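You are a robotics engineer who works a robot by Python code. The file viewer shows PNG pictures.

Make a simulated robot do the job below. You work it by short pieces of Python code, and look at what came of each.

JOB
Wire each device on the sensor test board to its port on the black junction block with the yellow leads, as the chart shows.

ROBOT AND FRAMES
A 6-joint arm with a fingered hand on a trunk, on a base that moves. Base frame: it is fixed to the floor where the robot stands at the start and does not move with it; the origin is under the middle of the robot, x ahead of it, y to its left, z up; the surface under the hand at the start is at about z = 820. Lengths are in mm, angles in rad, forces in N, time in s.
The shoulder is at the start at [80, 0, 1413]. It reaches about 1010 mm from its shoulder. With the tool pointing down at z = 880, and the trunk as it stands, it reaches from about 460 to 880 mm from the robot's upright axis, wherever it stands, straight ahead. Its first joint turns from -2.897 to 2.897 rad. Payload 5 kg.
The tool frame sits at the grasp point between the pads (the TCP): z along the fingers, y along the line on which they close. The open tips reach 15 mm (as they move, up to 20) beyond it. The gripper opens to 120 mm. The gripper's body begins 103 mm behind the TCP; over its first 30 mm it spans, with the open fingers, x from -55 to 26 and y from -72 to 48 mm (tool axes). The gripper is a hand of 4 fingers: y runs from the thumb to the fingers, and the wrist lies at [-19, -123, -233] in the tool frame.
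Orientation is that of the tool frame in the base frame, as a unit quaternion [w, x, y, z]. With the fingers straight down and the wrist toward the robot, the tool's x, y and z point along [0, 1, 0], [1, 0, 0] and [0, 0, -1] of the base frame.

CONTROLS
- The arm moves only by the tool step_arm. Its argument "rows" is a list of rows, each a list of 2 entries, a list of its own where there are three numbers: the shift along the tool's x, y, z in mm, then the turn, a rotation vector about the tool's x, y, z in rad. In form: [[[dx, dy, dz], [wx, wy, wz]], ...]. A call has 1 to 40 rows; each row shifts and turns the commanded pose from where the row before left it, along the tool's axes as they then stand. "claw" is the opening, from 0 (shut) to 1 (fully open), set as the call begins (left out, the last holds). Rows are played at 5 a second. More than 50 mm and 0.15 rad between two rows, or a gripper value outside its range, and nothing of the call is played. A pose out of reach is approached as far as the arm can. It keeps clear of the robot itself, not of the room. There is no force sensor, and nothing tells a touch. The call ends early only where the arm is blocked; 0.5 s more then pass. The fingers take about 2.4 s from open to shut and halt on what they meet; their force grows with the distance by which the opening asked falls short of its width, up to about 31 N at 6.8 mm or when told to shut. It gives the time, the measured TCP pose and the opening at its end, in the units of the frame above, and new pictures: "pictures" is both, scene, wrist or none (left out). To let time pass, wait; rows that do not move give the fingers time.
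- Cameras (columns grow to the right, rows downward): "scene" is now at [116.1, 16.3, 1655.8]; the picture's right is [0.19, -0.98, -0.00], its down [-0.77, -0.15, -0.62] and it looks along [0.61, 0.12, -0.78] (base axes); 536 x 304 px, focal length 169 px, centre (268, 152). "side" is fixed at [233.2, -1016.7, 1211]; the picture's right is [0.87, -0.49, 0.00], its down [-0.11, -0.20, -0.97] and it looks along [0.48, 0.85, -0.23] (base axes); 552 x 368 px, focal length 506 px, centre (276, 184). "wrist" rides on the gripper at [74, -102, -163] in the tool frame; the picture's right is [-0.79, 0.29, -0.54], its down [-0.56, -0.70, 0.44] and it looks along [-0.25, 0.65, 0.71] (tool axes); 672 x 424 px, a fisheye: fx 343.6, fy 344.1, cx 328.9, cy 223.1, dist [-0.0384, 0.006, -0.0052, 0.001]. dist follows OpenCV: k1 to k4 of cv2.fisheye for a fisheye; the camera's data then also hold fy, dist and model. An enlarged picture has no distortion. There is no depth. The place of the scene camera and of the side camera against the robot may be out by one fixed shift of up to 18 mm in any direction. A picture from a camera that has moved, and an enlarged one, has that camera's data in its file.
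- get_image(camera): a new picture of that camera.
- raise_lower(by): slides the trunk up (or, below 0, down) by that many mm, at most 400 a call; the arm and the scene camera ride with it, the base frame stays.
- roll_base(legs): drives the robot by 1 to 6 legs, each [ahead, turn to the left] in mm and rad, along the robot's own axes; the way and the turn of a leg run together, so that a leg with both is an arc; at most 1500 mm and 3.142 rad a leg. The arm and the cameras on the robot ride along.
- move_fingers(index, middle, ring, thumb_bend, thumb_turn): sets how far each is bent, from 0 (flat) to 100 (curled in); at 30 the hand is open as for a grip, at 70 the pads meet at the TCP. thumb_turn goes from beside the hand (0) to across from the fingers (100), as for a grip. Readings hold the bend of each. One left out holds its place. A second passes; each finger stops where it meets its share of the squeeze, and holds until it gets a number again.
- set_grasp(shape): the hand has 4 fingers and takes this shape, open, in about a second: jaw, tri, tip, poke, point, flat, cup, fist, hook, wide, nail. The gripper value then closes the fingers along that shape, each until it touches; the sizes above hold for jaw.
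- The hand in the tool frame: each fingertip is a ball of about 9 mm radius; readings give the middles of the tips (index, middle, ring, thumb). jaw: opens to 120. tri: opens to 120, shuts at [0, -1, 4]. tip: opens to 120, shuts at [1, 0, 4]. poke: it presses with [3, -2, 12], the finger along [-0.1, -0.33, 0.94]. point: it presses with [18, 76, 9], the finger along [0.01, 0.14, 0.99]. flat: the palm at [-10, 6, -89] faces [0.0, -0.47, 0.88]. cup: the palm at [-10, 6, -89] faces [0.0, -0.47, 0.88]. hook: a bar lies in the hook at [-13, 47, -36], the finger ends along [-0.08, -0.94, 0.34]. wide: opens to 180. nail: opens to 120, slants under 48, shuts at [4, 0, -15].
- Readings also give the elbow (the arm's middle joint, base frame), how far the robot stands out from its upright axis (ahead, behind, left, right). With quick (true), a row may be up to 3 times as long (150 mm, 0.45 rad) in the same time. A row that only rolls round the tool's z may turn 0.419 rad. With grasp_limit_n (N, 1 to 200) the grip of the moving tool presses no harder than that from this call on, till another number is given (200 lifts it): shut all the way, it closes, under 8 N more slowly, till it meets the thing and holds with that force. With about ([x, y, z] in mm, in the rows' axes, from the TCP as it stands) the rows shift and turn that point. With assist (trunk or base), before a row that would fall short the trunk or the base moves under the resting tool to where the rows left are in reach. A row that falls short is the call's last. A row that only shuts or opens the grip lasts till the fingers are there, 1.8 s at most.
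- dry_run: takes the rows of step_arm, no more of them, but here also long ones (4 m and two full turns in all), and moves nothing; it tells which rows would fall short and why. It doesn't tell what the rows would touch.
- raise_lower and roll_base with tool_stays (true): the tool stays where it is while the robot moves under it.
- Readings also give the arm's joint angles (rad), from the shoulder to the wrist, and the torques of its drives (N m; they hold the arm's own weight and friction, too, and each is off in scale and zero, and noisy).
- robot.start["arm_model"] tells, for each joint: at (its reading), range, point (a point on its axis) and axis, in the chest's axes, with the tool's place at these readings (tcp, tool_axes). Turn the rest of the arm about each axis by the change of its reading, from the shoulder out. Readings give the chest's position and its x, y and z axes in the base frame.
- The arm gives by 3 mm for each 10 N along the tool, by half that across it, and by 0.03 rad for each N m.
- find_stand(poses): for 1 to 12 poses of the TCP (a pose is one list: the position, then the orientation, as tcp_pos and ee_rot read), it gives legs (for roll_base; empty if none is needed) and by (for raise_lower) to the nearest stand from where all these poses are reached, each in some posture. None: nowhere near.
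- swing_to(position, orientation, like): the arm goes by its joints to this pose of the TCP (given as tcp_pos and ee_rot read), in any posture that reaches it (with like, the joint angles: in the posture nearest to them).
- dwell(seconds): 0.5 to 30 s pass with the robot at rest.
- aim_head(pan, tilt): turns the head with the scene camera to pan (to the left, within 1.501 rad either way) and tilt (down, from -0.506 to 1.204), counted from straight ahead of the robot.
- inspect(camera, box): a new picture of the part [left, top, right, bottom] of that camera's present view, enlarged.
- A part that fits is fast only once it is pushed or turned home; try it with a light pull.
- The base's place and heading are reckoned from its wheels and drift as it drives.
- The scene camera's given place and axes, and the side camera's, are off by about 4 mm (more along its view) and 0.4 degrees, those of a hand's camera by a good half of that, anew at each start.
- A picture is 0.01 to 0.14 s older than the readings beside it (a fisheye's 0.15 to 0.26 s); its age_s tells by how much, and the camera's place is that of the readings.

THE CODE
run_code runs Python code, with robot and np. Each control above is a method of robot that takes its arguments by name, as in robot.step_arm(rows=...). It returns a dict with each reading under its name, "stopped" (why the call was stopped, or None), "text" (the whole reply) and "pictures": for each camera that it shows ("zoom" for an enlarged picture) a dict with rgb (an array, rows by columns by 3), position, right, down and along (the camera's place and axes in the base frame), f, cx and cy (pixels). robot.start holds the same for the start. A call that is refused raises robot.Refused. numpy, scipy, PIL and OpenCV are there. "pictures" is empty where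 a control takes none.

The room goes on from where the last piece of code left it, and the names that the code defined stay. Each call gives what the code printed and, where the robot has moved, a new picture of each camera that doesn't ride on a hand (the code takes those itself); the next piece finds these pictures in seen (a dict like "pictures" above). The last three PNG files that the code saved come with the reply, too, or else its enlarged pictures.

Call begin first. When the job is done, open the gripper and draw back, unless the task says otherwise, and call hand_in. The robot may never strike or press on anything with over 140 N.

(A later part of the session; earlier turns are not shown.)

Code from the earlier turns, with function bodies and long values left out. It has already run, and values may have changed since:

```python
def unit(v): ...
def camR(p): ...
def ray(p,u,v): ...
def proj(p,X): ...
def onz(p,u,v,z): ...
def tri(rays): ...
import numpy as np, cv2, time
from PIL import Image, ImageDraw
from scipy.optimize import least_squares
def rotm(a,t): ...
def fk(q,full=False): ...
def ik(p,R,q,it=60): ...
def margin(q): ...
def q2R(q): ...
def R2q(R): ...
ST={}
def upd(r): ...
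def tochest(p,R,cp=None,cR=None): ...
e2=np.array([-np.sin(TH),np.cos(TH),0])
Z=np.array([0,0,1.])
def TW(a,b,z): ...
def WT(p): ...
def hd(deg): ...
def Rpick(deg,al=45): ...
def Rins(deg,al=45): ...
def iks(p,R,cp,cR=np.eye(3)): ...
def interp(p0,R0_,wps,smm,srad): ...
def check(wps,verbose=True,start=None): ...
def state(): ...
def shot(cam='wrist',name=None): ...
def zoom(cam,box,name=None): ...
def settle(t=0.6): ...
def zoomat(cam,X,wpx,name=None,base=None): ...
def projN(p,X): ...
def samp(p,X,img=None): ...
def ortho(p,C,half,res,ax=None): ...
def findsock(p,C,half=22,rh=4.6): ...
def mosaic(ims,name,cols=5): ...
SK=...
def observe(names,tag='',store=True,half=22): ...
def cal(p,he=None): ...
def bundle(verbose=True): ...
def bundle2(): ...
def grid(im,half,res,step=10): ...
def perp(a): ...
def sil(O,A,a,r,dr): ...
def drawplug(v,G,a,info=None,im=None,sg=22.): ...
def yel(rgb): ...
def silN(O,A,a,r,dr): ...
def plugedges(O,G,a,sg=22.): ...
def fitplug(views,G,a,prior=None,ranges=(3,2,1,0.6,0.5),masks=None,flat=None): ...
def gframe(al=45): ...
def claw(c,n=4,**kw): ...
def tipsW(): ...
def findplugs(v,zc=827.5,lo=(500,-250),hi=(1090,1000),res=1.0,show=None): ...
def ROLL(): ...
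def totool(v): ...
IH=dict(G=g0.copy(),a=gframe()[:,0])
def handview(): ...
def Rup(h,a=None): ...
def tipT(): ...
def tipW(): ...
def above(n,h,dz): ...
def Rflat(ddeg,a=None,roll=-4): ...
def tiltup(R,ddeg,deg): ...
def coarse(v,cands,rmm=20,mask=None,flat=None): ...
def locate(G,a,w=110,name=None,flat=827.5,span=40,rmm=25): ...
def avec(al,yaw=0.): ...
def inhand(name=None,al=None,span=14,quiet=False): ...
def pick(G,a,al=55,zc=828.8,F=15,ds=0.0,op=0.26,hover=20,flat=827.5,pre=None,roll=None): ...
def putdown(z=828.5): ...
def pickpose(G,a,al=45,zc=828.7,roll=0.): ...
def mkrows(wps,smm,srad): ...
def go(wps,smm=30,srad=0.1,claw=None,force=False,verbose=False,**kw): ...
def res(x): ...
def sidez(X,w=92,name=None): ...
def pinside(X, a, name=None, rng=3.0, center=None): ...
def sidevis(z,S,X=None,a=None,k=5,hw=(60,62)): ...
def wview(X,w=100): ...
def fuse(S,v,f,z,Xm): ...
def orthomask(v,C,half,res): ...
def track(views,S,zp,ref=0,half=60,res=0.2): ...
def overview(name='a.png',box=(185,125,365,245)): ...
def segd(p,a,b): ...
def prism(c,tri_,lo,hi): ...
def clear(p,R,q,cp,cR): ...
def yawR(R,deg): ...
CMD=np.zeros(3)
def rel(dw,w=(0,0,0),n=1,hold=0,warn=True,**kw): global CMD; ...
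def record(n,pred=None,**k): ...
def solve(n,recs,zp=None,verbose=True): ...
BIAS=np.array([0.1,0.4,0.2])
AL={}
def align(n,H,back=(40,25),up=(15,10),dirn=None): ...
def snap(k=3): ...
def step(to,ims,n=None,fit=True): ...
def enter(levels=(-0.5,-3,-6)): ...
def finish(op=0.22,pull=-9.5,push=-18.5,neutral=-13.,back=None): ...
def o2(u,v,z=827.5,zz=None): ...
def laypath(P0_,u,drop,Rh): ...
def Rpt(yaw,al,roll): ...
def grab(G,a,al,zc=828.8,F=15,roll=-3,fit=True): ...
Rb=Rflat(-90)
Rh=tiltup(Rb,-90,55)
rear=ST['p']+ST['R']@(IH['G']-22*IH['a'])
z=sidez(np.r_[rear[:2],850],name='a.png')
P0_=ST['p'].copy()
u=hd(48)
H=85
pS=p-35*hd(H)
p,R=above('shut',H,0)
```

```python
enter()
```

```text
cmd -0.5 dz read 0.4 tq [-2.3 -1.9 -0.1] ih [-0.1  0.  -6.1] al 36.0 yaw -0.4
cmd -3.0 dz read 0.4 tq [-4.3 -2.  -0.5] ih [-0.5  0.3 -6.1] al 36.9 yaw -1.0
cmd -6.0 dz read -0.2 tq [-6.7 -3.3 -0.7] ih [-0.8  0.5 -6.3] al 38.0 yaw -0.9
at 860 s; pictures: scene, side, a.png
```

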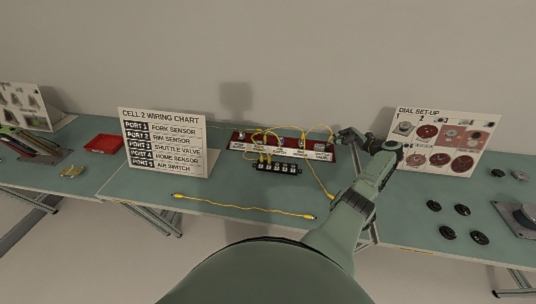

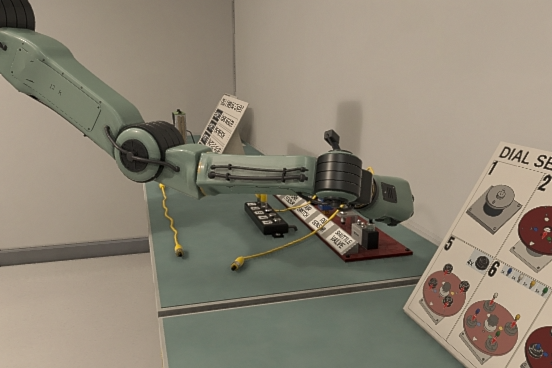

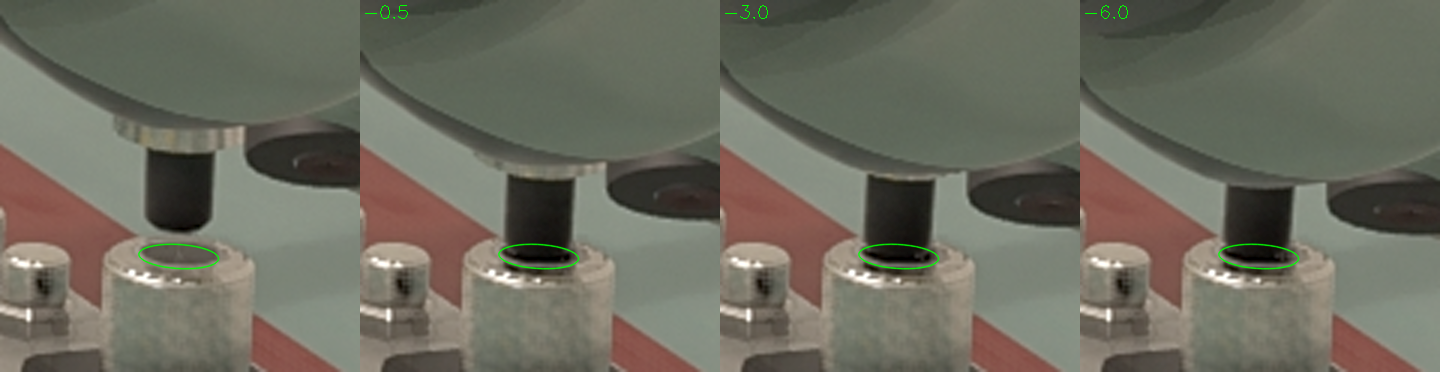

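```python
S=SK['shut']; za=sidevis(sidez(S),S,None,None,k=10,hw=(35,45)); ims=[]
step(3.5,ims); zb=sidevis(sidez(S),S,None,None,k=10,hw=(35,45))
rel(-55*hd(H)+12*Z,n=8); settle(0.8); recs=[record('shut')]
rel(18*hd(H)-3*Z,n=4); settle(0.8); recs.append(record('shut')); zc=sidevis(recs[-1]['z'],S,None,None,k=10,hw=(35,45))
mosaic([za,zb,zc],'b.png',3)
for r in recs: print(None if r['f'] is None else (WT(r['f']['X']-S),r['f']['r']))
T,vis=solve('shut',recs); mosaic([recs[0]['ih'],recs[1]['ih']],'a.png',2)
```

```text
cmd 3.5 dz read 4.3 tq [ 0.6 -1.   0.2] ih [ 0.4 -0.2 -6.1] al 35.5 yaw 2.3
(array([-2.49 , -0.938,  0.   ]), np.float64(4.459032794719425))
(array([-1.438, -2.019,  0.   ]), np.float64(4.454879450580569))
0 tip-S [ -4.69 -53.3   17.03] cmd [ -4.2 -53.6  16. ] sock True side 0.89 res 0.17 feat 32 al 34.7 [10, 10, 15, 7, 0, 8] dtip [0.  0.1 0.1] axis [ 0.003 -0.   ]
1 tip-S [ -2.63 -35.68  13.01] cmd [ -2.6 -35.7  13. ] sock True side 0.89 res 0.21 feat 32 al 34.5 [10, 10, 13, 7, 0, 8] dtip [-0.  -0.1 -0.1] axis [-0.001 -0.002]
  bias [0.03 0.58 0.16] depth 0.62 cost/obs 0.61
at 867 s; pictures: scene, side, a.png
```

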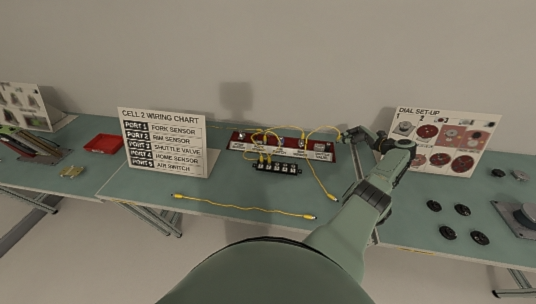

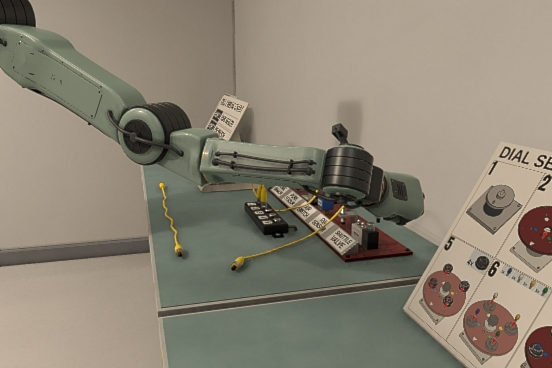

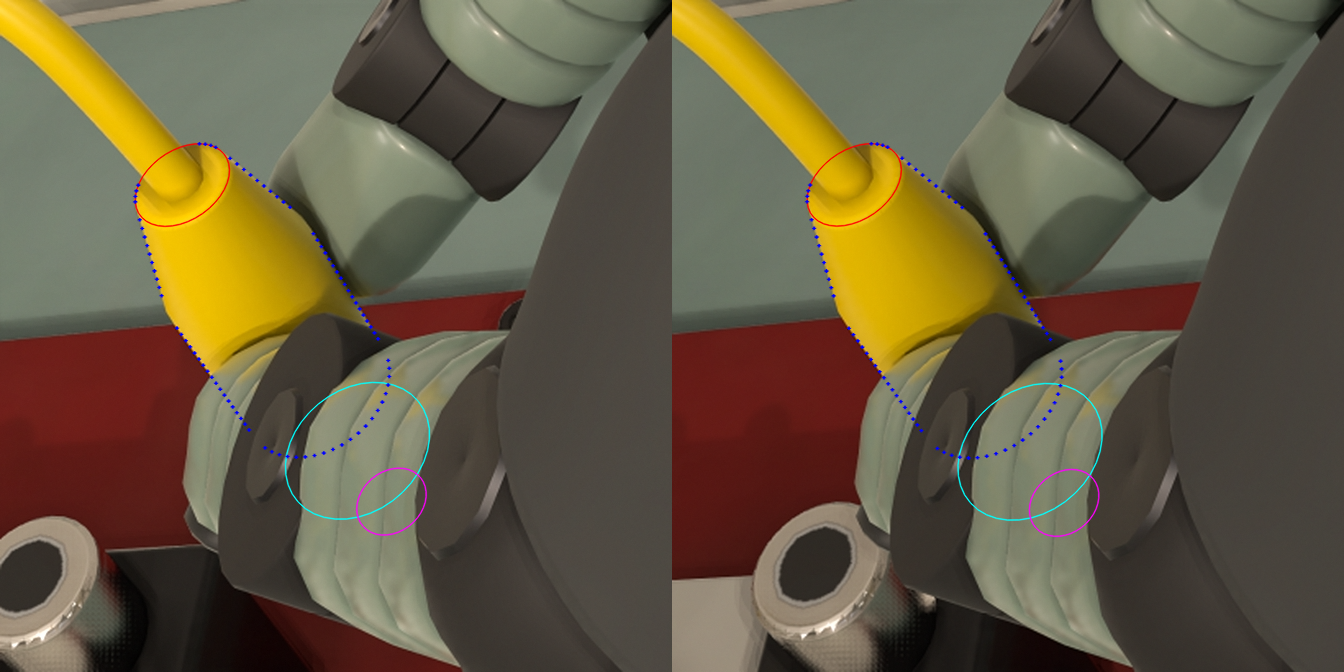

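View /workdir/runs/start0/b.png

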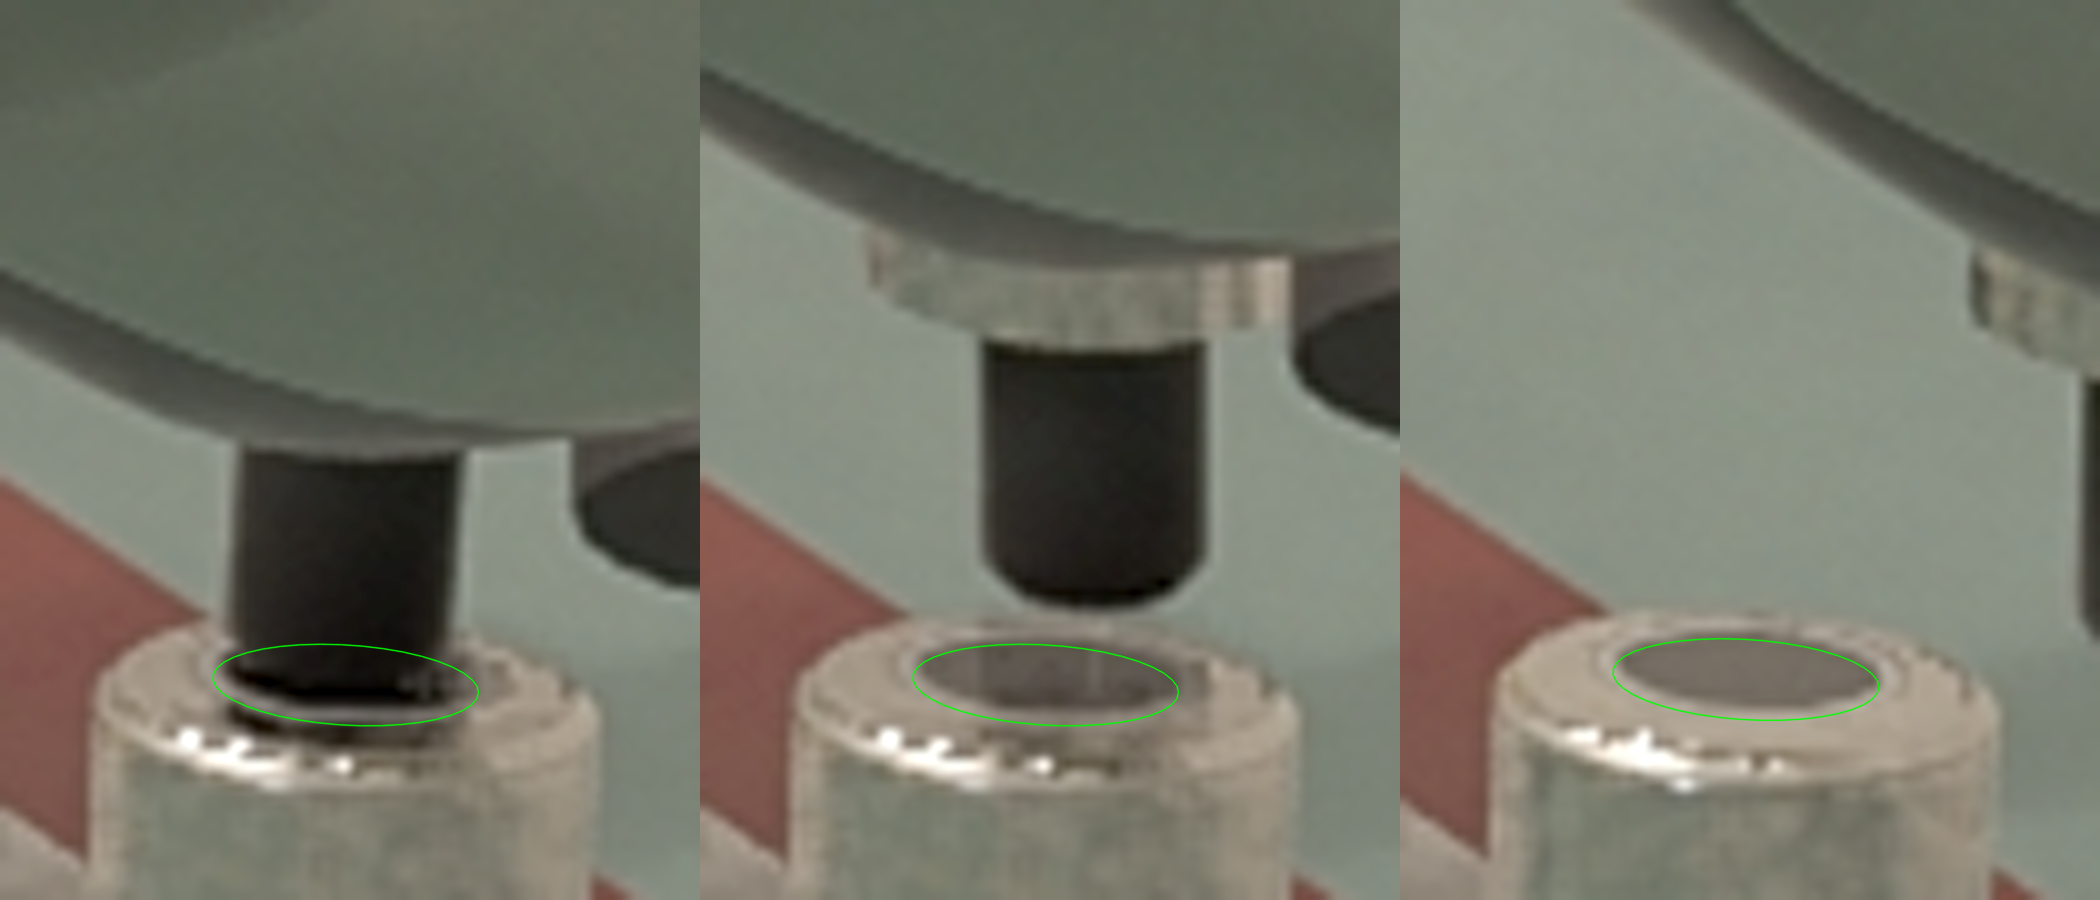

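```python
SOFF={'shut':np.array([0,-0.9])}
_sidez=sidez
def sidez(X,w=92,name=None):
    z=_sidez(X,w,name)
    for n,o in SOFF.items():
        if np.linalg.norm(X-SK[n])<75 and w==92: z['cx']+=o[0]; z['cy']+=o[1]
    return z
def solve2(n,segs,sb=0.35,verbose=True,zp=None):
    recs=[r for s in segs for r in s]; sid=np.array([i for i,s in enumerate(segs) for r in s])
    S=SK[n]; zp=S[2]-(6 if n[0]=='p' else 12) if zp is None else zp; K=len(recs); obs=[];P0=[];vis=[];k0=0
    for s in segs:
        if len(s)>1:
            ref=max([k for k in range(len(s)) if s[k]['f'] is not None] or [0]); o,P,v=track([r['v'] for r in s],S,zp,ref); vis+=v
            cnt=np.bincount([x[1] for x in o],minlength=len(P)) if o else np.zeros(0); js=[j for j in range(len(cnt)) if cnt[j]>=2]
            obs+=[(x[0]+k0,len(P0)+js.index(x[1]),x[2]) for x in o if x[1] in js]; P0+=[P[j] for j in js]
        k0+=len(s)
    ki=np.array([o[0] for o in obs],int); ji=np.array([o[1] for o in obs],int); D=np.array([o[2] for o in obs]).reshape(-1,3); P0=np.array(P0).reshape(-1,3)
    O0=np.array([r['v']['position'] for r in recs]); wt=np.array([max(1,sum(r['nfit'])-25)**2*(0.3 if min(r['nfit'][:4])<4 else 1) for r in recs],float); tt=np.array([r['tipT'] for r in recs])
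    tm=np.array([(tt[sid==i]*wt[sid==i,None]).sum(0)/wt[sid==i].sum() for i in sid]); tm=0.5*(tm+tt)
    T0s=np.array([r['p']+r['R']@t for r,t in zip(recs,tm)]); dts=np.array([unit(t-o) for t,o in zip(T0s,O0)]); cm=np.array([r['cmd'] for r in recs]); same=np.diff(sid)==0
    def parts(x):
        c=x[:3*K].reshape(K,3); w=x[3*K:6*K].reshape(K,3)*0.001; dep=x[6*K]; b=x[6*K+1:6*K+4]; P=P0+x[6*K+4:].reshape(-1,3)
        O=O0+c; T=O+(T0s-O0)+np.cross(w,T0s-O0)+dts*dep+np.array([r['R']@b for r in recs])
        return c,w,dep,b,P,O,T
    def res(x):
        c,w,dep,b,P,O,T=parts(x); out=[c.ravel()/1.5,w.ravel()/0.003,[dep/1.0],(b-BIAS)/sb,(P[:,2]-zp)/20,(np.diff(T,axis=0)-np.diff(cm,axis=0))[same].ravel()/0.6]
        if len(obs):
            d=D+np.cross(w[ki],D); e=np.cross(P[ji]-O[ki],d)/0.06; m=np.linalg.norm(e,axis=1,keepdims=True)+1e-9; out.append((e/m*1.5*np.sqrt(np.log1p((m/1.5)**2))).ravel())
        for k,r in enumerate(recs):
            if r['f'] is not None:
                d=unit(r['f']['X']-O0[k]); out.append(np.cross(S-O[k],d+np.cross(w[k],d))/0.05)
            if r['side'] is not None:
                e=np.cross(T[k]-r['side'][0],r['side'][1])/0.2; m=np.linalg.norm(e)+1e-9; out.append(e/m*2.5*np.sqrt(np.log1p((m/2.5)**2)))
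        return np.concatenate(out)
    s=least_squares(res,np.zeros(6*K+4+3*len(P0)),max_nfev=30); c,w,dep,b,P,O,T=parts(s.x)
    if verbose:
        for k,r in enumerate(recs): print(sid[k],'tip-S',np.round(WT(T[k]-S),2),'sock',r['f'] is not None,'side %.2f'%r.get('sc',0),'res %.2f'%(np.linalg.norm(np.cross(T[k]-r['side'][0],r['side'][1])) if r['side'] else -1),'feat',int((ki==k).sum()),'al %.1f'%r['al'],r['nfit'],'tip',np.round(r['tipT'],1))
        print('  bias',np.round(b,2),'in (along,y,up)',np.round(gframe(recs[-1]['al']).T@b,2),'depth %.2f'%dep)
    return T[-1],vis,b
def standoff(n,H,back=(50,36),up=(16,12)):
    inhand(quiet=True); p,R=above(n,H,0); u=-hd(H)
    go((p+back[0]*u+up[0]*Z,R),smm=8,srad=0.04); settle(0.8); recs=[record(n)]
    rel((back[1]-back[0])*u+(up[1]-up[0])*Z,n=4); settle(0.8); recs.append(record(n)); return recs
rel(25*Z,n=3); sA=standoff('shut',35); rel(25*Z,n=3); sB=standoff('shut',H)
T,vis,b=solve2('shut',[sA,sB],sb=1.0)
S=SK['shut']; mosaic([sidevis(sidez(r['Xm']),r['Xm']-8*Z,r['Xm'],r['aw'],k=3) for r in sB[-1:]]+[cv2.resize(r['z']['rgb'],None,fx=1,fy=1) for r in sA[-1:]],'a.png',2)
```

```text
check: err 0.031 jump 0.41 |q6|min 1.10 margin [2.17 1.03 0.22 1.75 0.64 2.22] q [ 0.69  1.14  0.25  1.11 -1.34 -0.4 ] {'dial': (28, 'palm'), 'sock': (59, 'shut:thb')}
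Traceback (most recent call last):
  File "code113", line 45, in <module>
    rel(25*Z,n=3); sA=standoff('shut',35); rel(25*Z,n=3); sB=standoff('shut',H)
                                                             ~~~~~~~~^^^^^^^^^^
  File "code113", line 43, in standoff
    go((p+back[0]*u+up[0]*Z,R),smm=8,srad=0.04); settle(0.8); recs=[record(n)]
    ~~^^^^^^^^^^^^^^^^^^^^^^^^^^^^^^^^^^^^^^^^^
  File "code55", line 7, in go
    check(wps); raise RuntimeError('path refused by my check')
                ^^^^^^^^^^^^^^^^^^^^^^^^^^^^^^^^^^^^^^^^^^^^^^
RuntimeError: path refused by my check
at 877 s; pictures: scene, side, 1244_zoom.png, 1245_zoom.png, 1247_zoom.png
```

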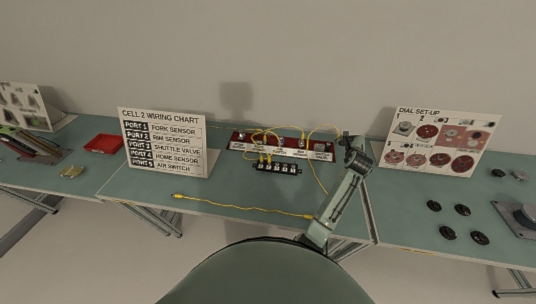

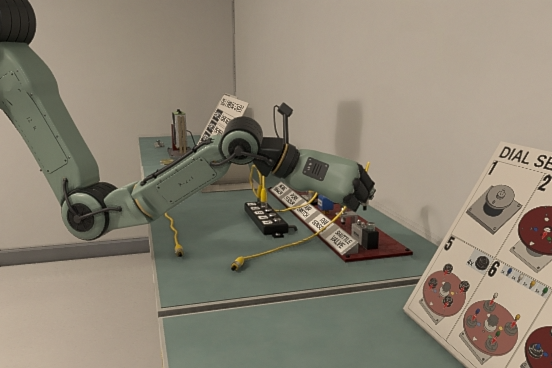

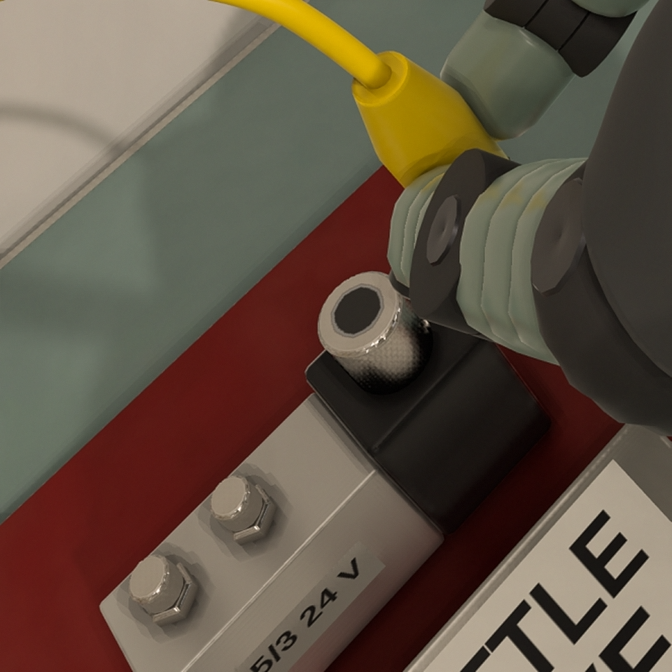

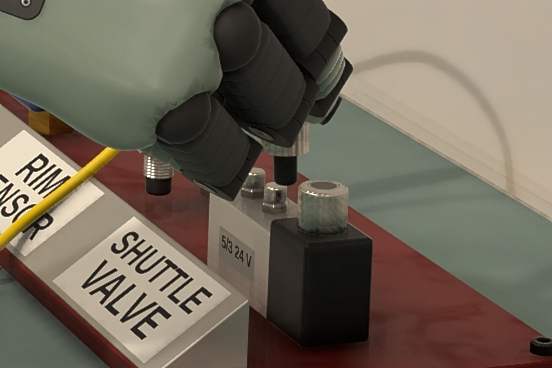

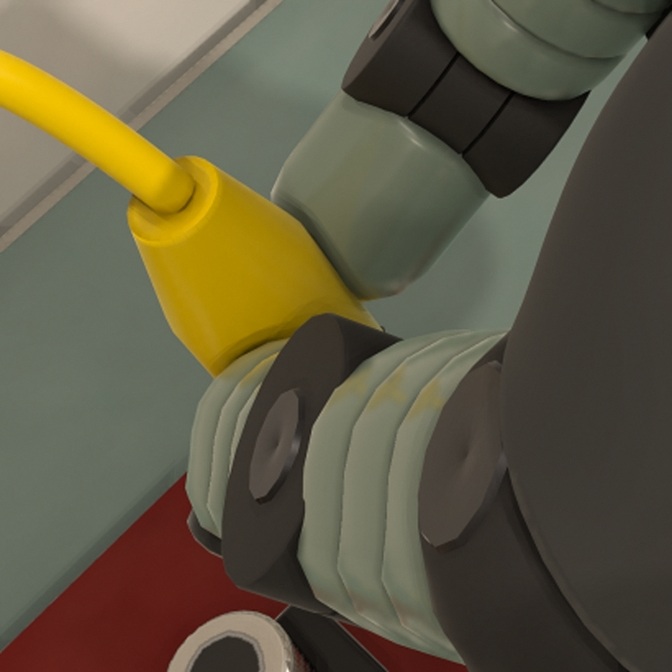

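```python
for r in recs:
    r['z']['cy']+=-0.9; uv=proj(r['z'],r['Xm'])+[0,0.9]; o,dd=ray(r['z'],*uv); r['Xm']=o+dd*np.linalg.norm(r['Xm']-o); r['side']=(o,dd)
T,vis,b=solve2('shut',[recs,sA],sb=1.0); state(); inhand();
```

```text
0 tip-S [ -4.02 -52.24  16.37] sock True side 0.89 res 0.14 feat 32 al 34.7 [10, 10, 15, 7, 0, 8] tip [-21.3  -1.4  26.9]
0 tip-S [ -2.05 -34.72  12.38] sock True side 0.89 res 0.24 feat 32 al 34.5 [10, 10, 13, 7, 0, 8] tip [-21.4  -1.5  26.7]
1 tip-S [-38.72 -32.55  15.57] sock True side 0.88 res 0.08 feat 18 al 32.7 [10, 10, 14, 4, 0, 8] tip [-22.7   1.2  26.1]
1 tip-S [-27.47 -24.84  11.39] sock True side 0.89 res 0.12 feat 18 al 32.2 [10, 10, 12, 5, 0, 8] tip [-22.6   0.4  26. ]
  bias [0.32 0.83 0.92] in (along,y,up) [ 0.23  0.9  -0.87] depth 0.67
t 877.1 TCP(table) [881.7 -80.5 953.8] open 6.4 q [ 0.513  0.368  1.775  0.318 -1.082  0.883] chest z 1282.1 tips [1.8, 12.9, 5.3] [0.5, -14.0, 3.8]
inhand G [ 4.19 -1.13  9.35] rel g0 (along,y,up) [ 0.3  0.2 -6.5] alpha 32.5 yaw 2.8 [10, 10, 14, 5, 0, 8] 0.046 open 6.4
at 877 s; pictures: 1249_zoom.png
```

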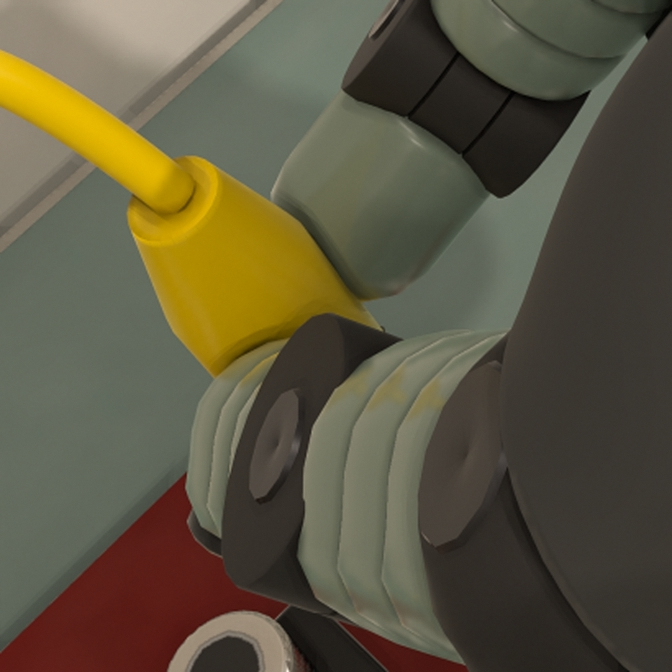

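```python
BIAS=np.array([0.3,0.85,0.85]); H=35
align('shut',H,back=(46,35),up=(15,11))
```

```text
0 tip-S [-36.03 -25.62  13.94] cmd [-36.6 -26.6  13.5] sock True side 0.87 res 0.22 feat 15 al 31.7 [10, 10, 14, 6, 0, 8] dtip [-0.4  0.1 -0.2] axis [-0.044  0.051]
1 tip-S [-27.26 -19.28   9.94] cmd [-27.6 -20.3   9.5] sock False side 0.91 res 0.04 feat 15 al 31.9 [10, 10, 13, 7, 0, 8] dtip [ 0.2 -0.2 -0. ] axis [-0.049  0.066]
2 tip-S [-0.05 -0.76  3.04] cmd [-0.1 -0.8  3. ] sock False side 0.92 res 0.11 feat 6 al 32.1 [10, 10, 13, 7, 0, 8] dtip [0.2 0.1 0.2] axis [-0.045  0.063]
  bias [0.15 0.81 0.84] depth 0.33 cost/obs 0.76
at 884 s; pictures: scene, side, a.png
```

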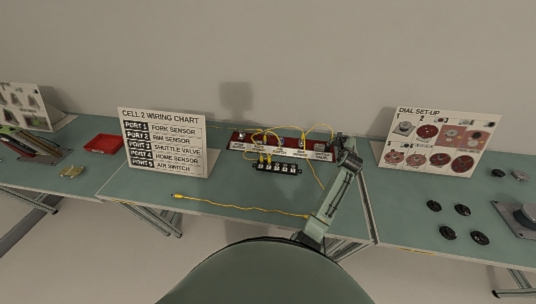

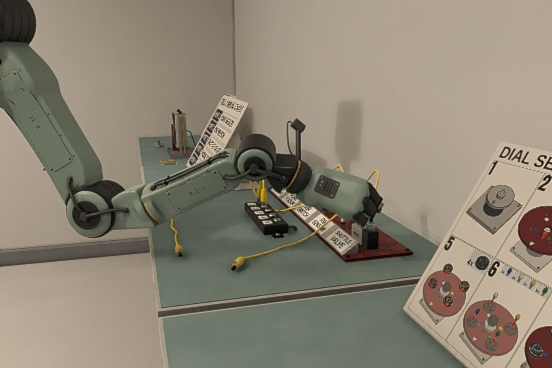

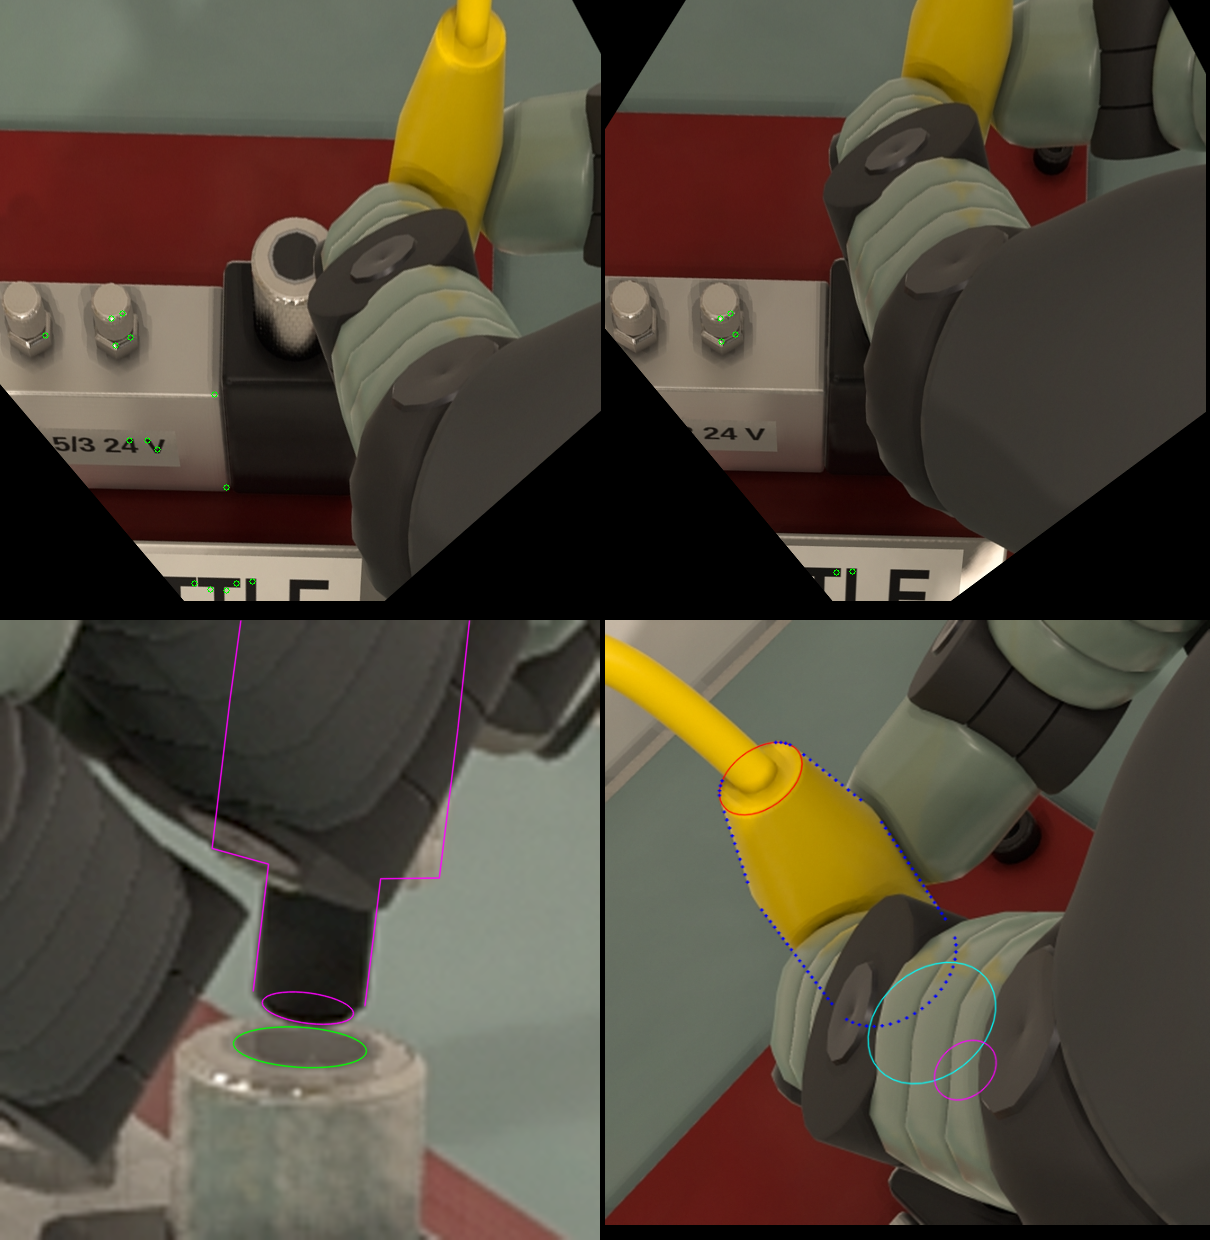

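```python
def straighten():
    global CMD
    n=AL['n']; S=SK[n]; aw=unit(np.mean([r['aw'] for r in AL['recs'][-2:]],0)); w=np.cross(aw,-Z); c0=CMD.copy()
    d=S-AL['T']; d[2]=0.5
    rel(d-np.cross(w,tipW()-ST['p']),w=w,n=4); CMD=c0+d; settle(0.8)
    AL['recs'].append(record(n,AL['T']+d,sock=False)); T,vis=solve(n,AL['recs']); AL['T']=T; r=AL['recs'][-1]
    return sidevis(r['z'],S,r['Xm'],r['aw'])
im=straighten(); Image.fromarray(im).save('b.png'); enter(levels=(-0.5,-3))
```

```text
0 tip-S [-36.01 -25.57  13.93] cmd [-35.9 -26.4  13.8] sock True side 0.87 res 0.22 feat 15 al 31.7 [10, 10, 14, 6, 0, 8] dtip [-0.5  0.1 -0.2] axis [-0.044  0.051]
1 tip-S [-27.22 -19.22   9.92] cmd [-26.9 -20.1   9.8] sock False side 0.91 res 0.04 feat 15 al 31.9 [10, 10, 13, 7, 0, 8] dtip [ 0.1 -0.2 -0.1] axis [-0.049  0.066]
2 tip-S [ 0.02 -0.66  3.01] cmd [ 0.6 -0.5  3.3] sock False side 0.92 res 0.08 feat 6 al 32.1 [10, 10, 13, 7, 0, 8] dtip [0.1 0.1 0.1] axis [-0.045  0.063]
3 tip-S [0.68 0.21 3.84] cmd [0.7 0.2 3.8] sock False side 0.13 res -1.00 feat 3 al 32.2 [10, 10, 13, 8, 0, 4] dtip [0.2 0.  0.2] axis [ 0.005 -0.001]
  bias [0.09 0.77 0.83] depth 0.28 cost/obs 0.77
cmd -0.5 dz read -1.0 tq [ 0.4 -0.8 -0.1] ih [ 2.4 -1.  -7.2] al 30.3 yaw 0.0
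cmd -3.0 dz read -3.1 tq [ 0.1 -1.2 -0.1] ih [  9.4  -1.  -20.9] al 79.7 yaw -0.0
at 891 s; pictures: scene, side, b.png, a.png
```

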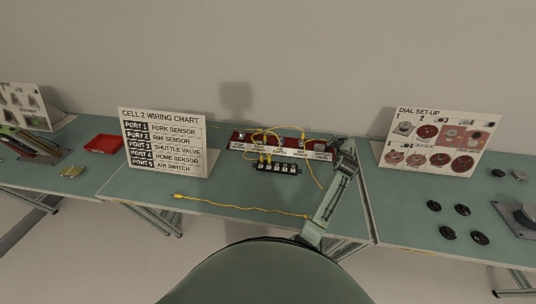

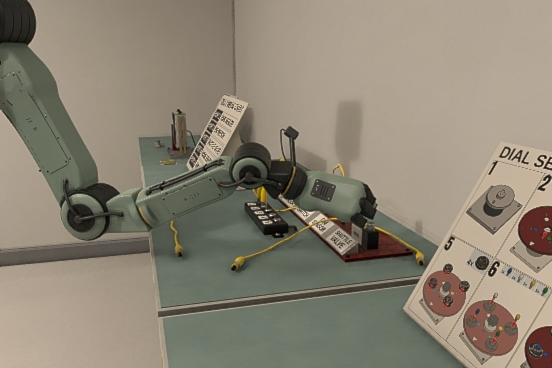

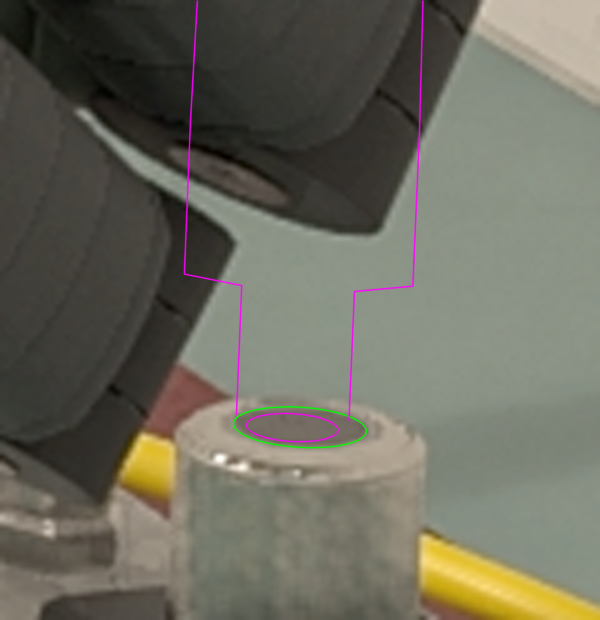

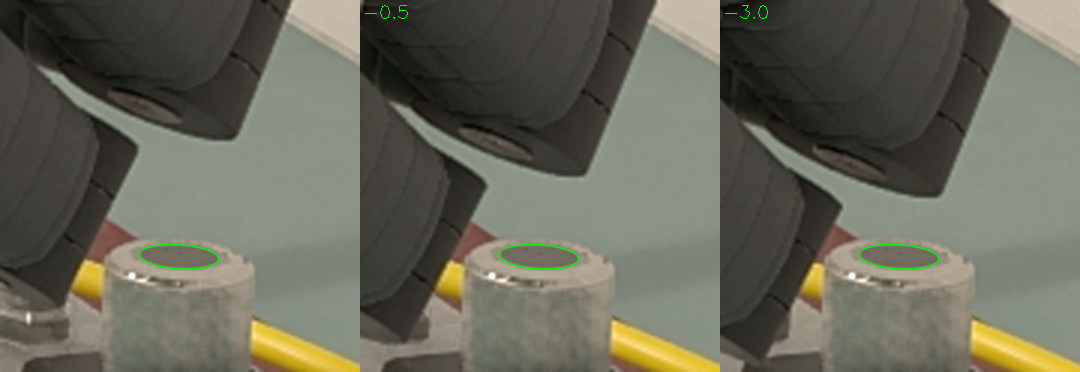

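```python
rel(70*Z,n=5); claw(0.26,n=4,grasp_limit_n=6)
r=upd(robot.raise_lower(by=60))
go([(TW(900,-130,1060),Rpick(-90,0))],verbose=True); settle(0.6); Wv=cal(shot('wrist','b.png')); zoom('side',[220,160,450,313],'a.png');
```

```text
check: err 0.000 jump 0.09 |q6|min 1.11 margin [2.32 1.26 0.81 2.44 0.38 2.14] q [ 0.51  0.91  1.31  0.3  -1.63 -0.41] {}
at 899 s; pictures: scene, side, b.png, a.png
```

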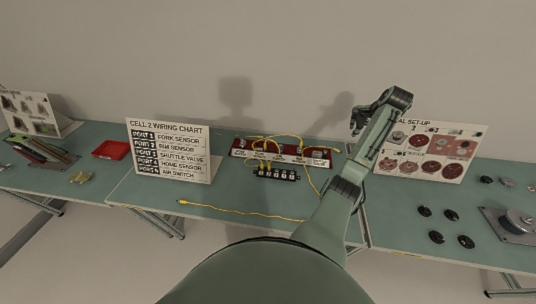

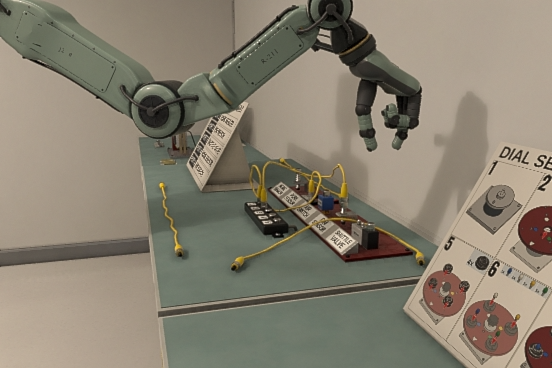

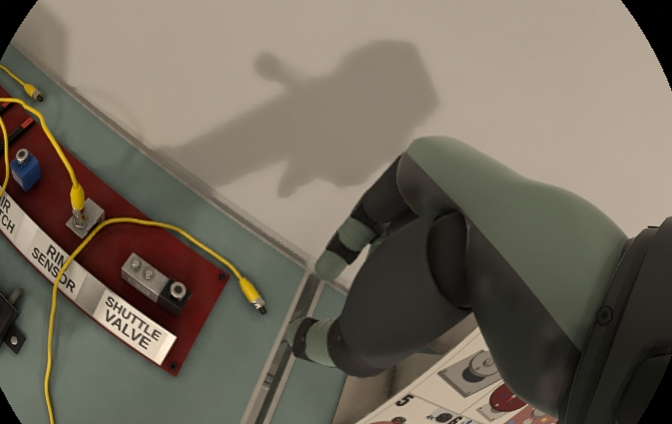

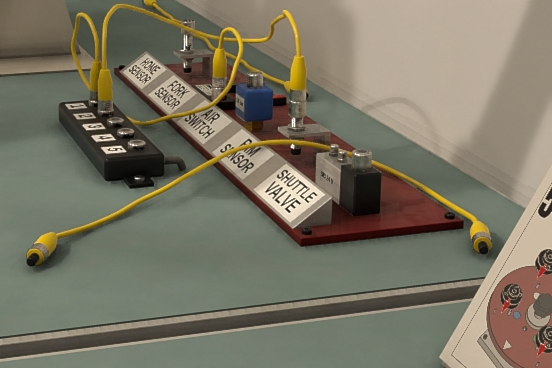

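```python
G=onz(Wv,249,290,827.5); print(WT(G)); G,a,im,_=locate(G,hd(-115),name='b.png')
r=upd(robot.raise_lower(by=-150,tool_stays=True)); settle(0.5)
p,R=pickpose(G,a,al=30,roll=-4); check([(p+60*Z,R),(p,R)])
```

```text
[ 990.422 -132.06   827.5  ]
plug [ 988.  -136.8  827.1] dir -117.6 sc 75 [10, 10, 18, 18, 21, 7] 0.068
check: err 0.000 jump 0.16 |q6|min 1.16 margin [2.39 1.04 0.55 2.21 0.21 2.67] q [ 0.2   1.1   0.59 -0.65 -1.16  0.21] {'table': (-1, 'idx'), 'wall': (33, 'idxK'), 'parts': (18, 'shutb:thb2'), 'sock': (27, 'shut:thb2')}
at 902 s; pictures: scene, side, b.png
```

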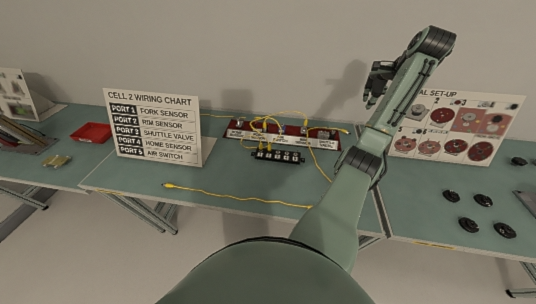

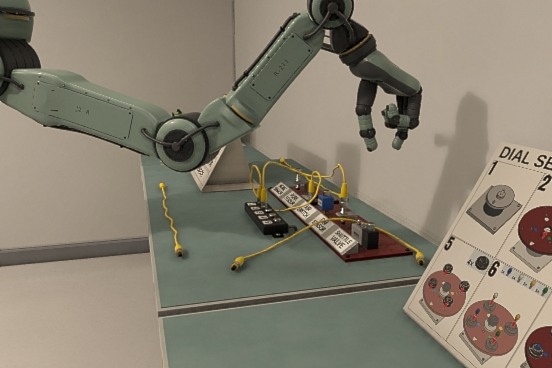

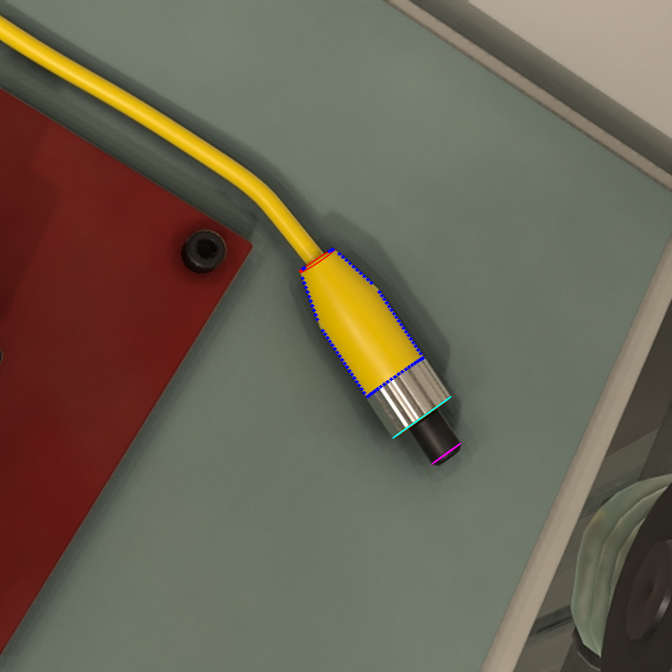

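```python
print(state())
print(G,a,WT(G))
import inspect as _i
```

```text
t 902.1 TCP(table) [ 899.7 -131.3 1060. ] open 31.2 q [ 0.508  1.152  1.276  0.316 -1.833 -0.339] chest z 1192.3 tips [0.9, 24.1, 5.3] [-0.1, -25.7, 3.7]
None
[ 934.397 -349.087  827.107] [-0.646 -0.763  0.009] [ 988.045 -136.847  827.107]
at 902 s; pictures: none, as the robot has not moved
```

```python
p,R=pickpose(G,a,al=30,roll=-4)
print(check([(p+60*Z,R)]))
go((p+60*Z,R),claw=0.26,grasp_limit_n=6); settle(0.8)
G,a,im,inf=locate(G,a,name='a.png')
print(state())
```

```text
check: err 0.000 jump 0.16 |q6|min 1.28 margin [2.39 1.04 0.67 2.25 0.21 2.67] q [ 0.2   1.12  0.71 -0.62 -1.28  0.11] {'table': (59, 'idx'), 'wall': (33, 'idxK'), 'parts': (51, 'shutb:thbIP'), 'sock': (56, 'shut:thbIP')}
{'ok': np.True_, 'cl': {'table': (59, 'idx'), 'wall': (33, 'idxK'), 'chart': (400, 'elbow'), 'dial': (107, 'ringP'), 'parts': (51, 'shutb:thbIP'), 'sock': (56, 'shut:thbIP')}, 'q': array([ 0.204,  1.124,  0.708, -0.616, -1.282,  0.114]), 'mm': array([2.387, 1.037, 0.673, 2.246, 0.214, 2.671])}
plug [ 988.6 -135.6  827.6] dir -117.0 sc 79 [10, 10, 18, 18, 21, 8] 0.054
t 904.9 TCP(table) [ 988.6 -136.   891.8] open 31.2 q [ 0.206  1.112  0.735 -0.609 -1.286  0.096] chest z 1192.3 tips [0.9, 24.1, 5.3] [-0.1, -25.7, 3.7]
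None
at 905 s; pictures: scene, side, a.png
```

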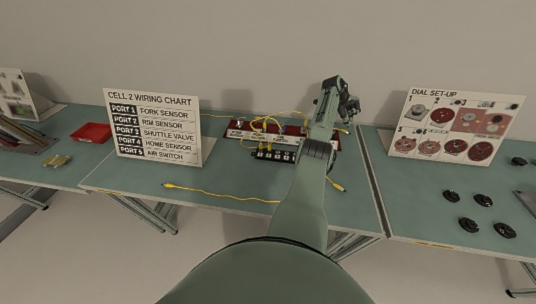

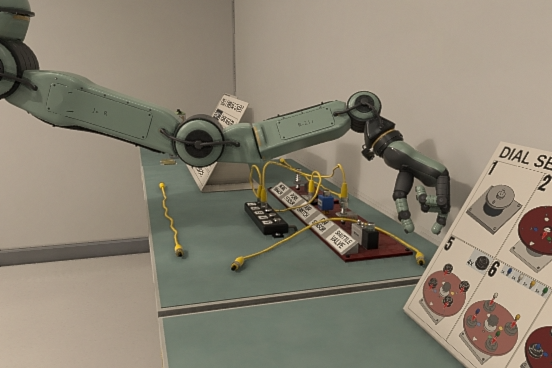

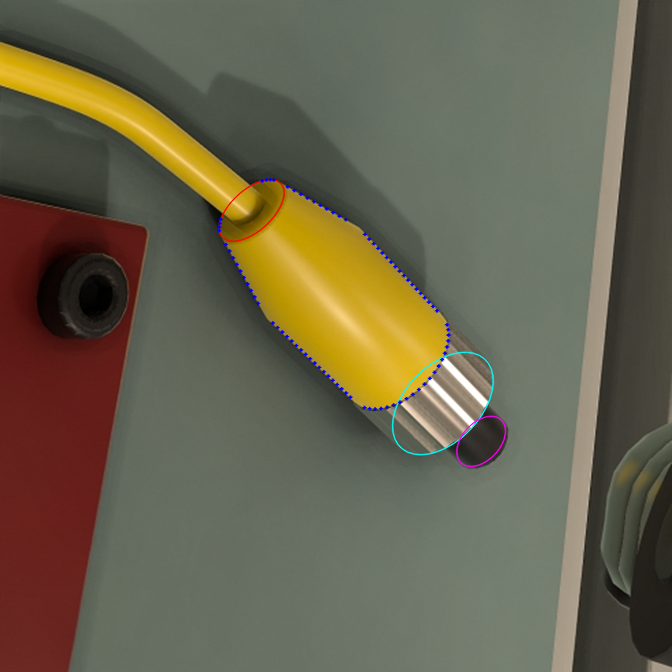

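```python
p,R=pickpose(G,a,al=30,roll=-4)
print(check([(p,R)]))
ims=pick(G,a,al=30)
mosaic(ims,'a.png',3); print(state())
```

```text
check: err 0.000 jump 0.05 |q6|min 1.16 margin [2.66 1.06 0.57 2.22 0.76 2.81] q [ 0.2   1.09  0.61 -0.64 -1.16  0.19] {'table': (-1, 'idx'), 'wall': (33, 'idxK'), 'parts': (17, 'shutb:thb2'), 'sock': (27, 'shut:thb2')}
{'ok': np.True_, 'cl': {'table': (-1, 'idx'), 'wall': (33, 'idxK'), 'chart': (398, 'elbow'), 'dial': (112, 'ringP'), 'parts': (17, 'shutb:thb2'), 'sock': (27, 'shut:thb2')}, 'q': array([ 0.204,  1.09 ,  0.605, -0.64 , -1.164,  0.19 ]), 'mm': array([2.657, 1.064, 0.57 , 2.223, 0.76 , 2.812])}
plug [ 987.4 -135.3  827.8] dir -116.8 sc 76 [10, 10, 18, 18, 21, 8] 0.036
down [[1008.3, -147.2, 831.1], [964.3, -124.9, 833.8]] [2.02, 29.9, 0.82, 7.38, -0.54, 0.33, -0.06]
inhand G [ 3.16 -0.67  8.37] rel g0 (along,y,up) [ 0.4  0.6 -5.1] alpha 29.7 yaw 2.2 [10, 10, 18, 4, 0, 8] 0.021 open 5.7
inhand G [ 3.25 -0.24  8.29] rel g0 (along,y,up) [ 0.3  1.  -5.1] alpha 29.6 yaw 1.6 [10, 10, 18, 5, 0, 8] 0.021 open 5.7
t 916.9 TCP(table) [ 987.5 -134.4  843.8] open 5.7 q [ 0.204  1.082  0.654 -0.635 -1.199  0.162] chest z 1191.7 tips [1.7, 14.5, 4.7] [0.8, -12.7, 3.3]
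None
at 917 s; pictures: scene, side
```

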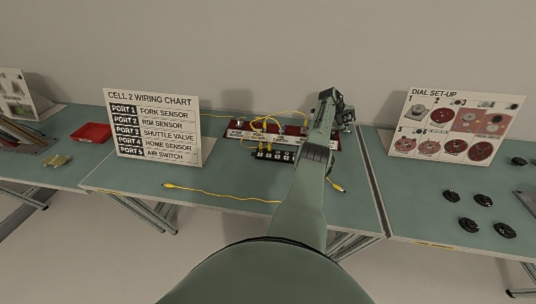

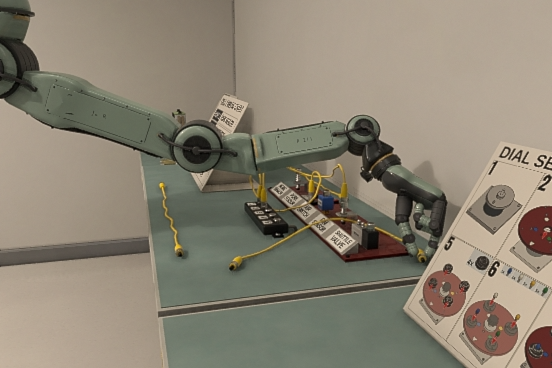

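```python
R=ST['R'].copy()
go((TW(980,-128,900),R),smm=6); settle(0.5); i1=inhand(span=4)
go((TW(960,-110,965),R),smm=6); settle(0.5); i2=inhand(span=4)
sidez(TW(900,-50,900),w=220,name='a.png'); print(state())
```

```text
inhand G [ 3.17 -0.08  8.56] rel g0 (along,y,up) [ 0.5  1.2 -5.2] alpha 29.3 yaw 1.6 [10, 10, 18, 4, 0, 8] 0.027 open 5.7
inhand G [ 3.26 -0.12  8.56] rel g0 (along,y,up) [ 0.4  1.1 -5.3] alpha 29.3 yaw 1.4 [10, 10, 18, 5, 0, 8] 0.025 open 5.7
t 923.1 TCP(table) [ 959.8 -111.1  964.5] open 5.7 q [ 0.178  1.072  1.04  -0.6   -1.52  -0.04 ] chest z 1191.7 tips [1.7, 14.5, 4.7] [0.8, -12.7, 3.3]
None
at 923 s; pictures: scene, side, a.png
```

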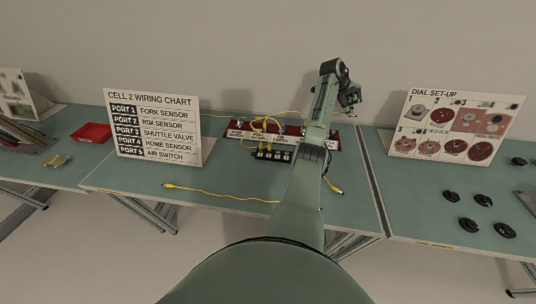

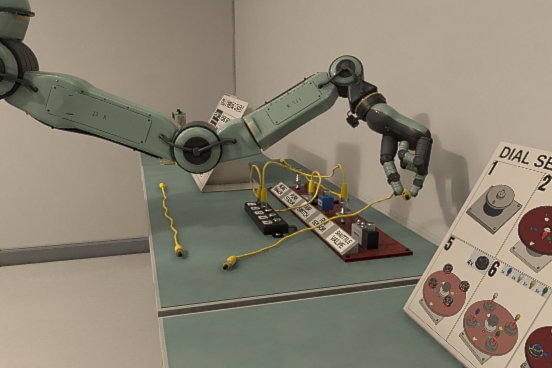

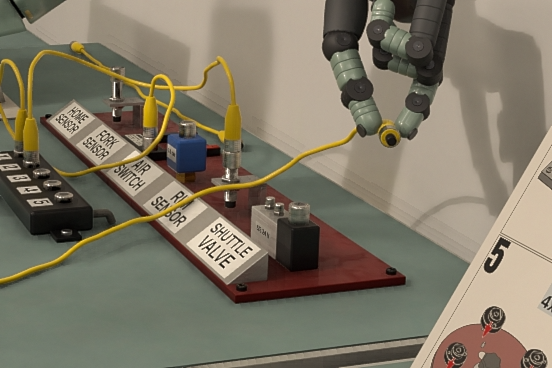

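```python
R=ST['R'].copy()
go((TW(880,-120,950),R),smm=8,verbose=True); settle(0.5); i1=inhand(span=4)
upd(robot.raise_lower(by=110,tool_stays=True)); print(state()); i2=inhand(span=4)
SC=overview('a.png')
print(check([(TW(790,-120,900),R),(TW(780,-120,835),R)]))
```

```text
check: err 0.000 jump 0.10 |q6|min 1.55 margin [2.64 1.14 1.1  2.27 0.34 2.82] q [ 0.22  0.86  1.45 -0.58 -1.67 -0.18] {}
inhand G [ 3.32 -0.09  8.66] rel g0 (along,y,up) [ 0.4  1.2 -5.4] alpha 29.5 yaw 1.0 [10, 10, 18, 5, 0, 8] 0.028 open 5.7
t 928.5 TCP(table) [ 878.8 -119.6  949.9] open 5.7 q [ 0.216  0.721  1.381 -0.579 -1.492 -0.061] chest z 1300.4 tips [1.7, 14.5, 4.7] [0.8, -12.7, 3.3]
None
inhand G [ 3.39 -0.17  8.6 ] rel g0 (along,y,up) [ 0.3  1.1 -5.4] alpha 29.5 yaw 0.9 [10, 10, 18, 5, 0, 8] 0.029 open 5.7
check: err 0.000 jump 0.06 |q6|min 1.38 margin [2.6  1.49 0.88 2.29 0.49 2.88] q [ 0.26  0.38  1.62 -0.56 -1.38 -0.04] {'table': (1, 'idx'), 'parts': (38, 'wedge:idxPIP')}
{'ok': np.True_, 'cl': {'table': (1, 'idx'), 'wall': (159, 'idxK'), 'chart': (409, 'elbow'), 'dial': (135, 'ringP'), 'parts': (38, 'wedge:idxPIP'), 'sock': (70, 'shut:idxK')}, 'q': array([ 0.264,  0.383,  1.617, -0.561, -1.384, -0.042]), 'mm': array([2.598, 1.491, 0.879, 2.287, 0.491, 2.883])}
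at 929 s; pictures: scene, side, a.png
```

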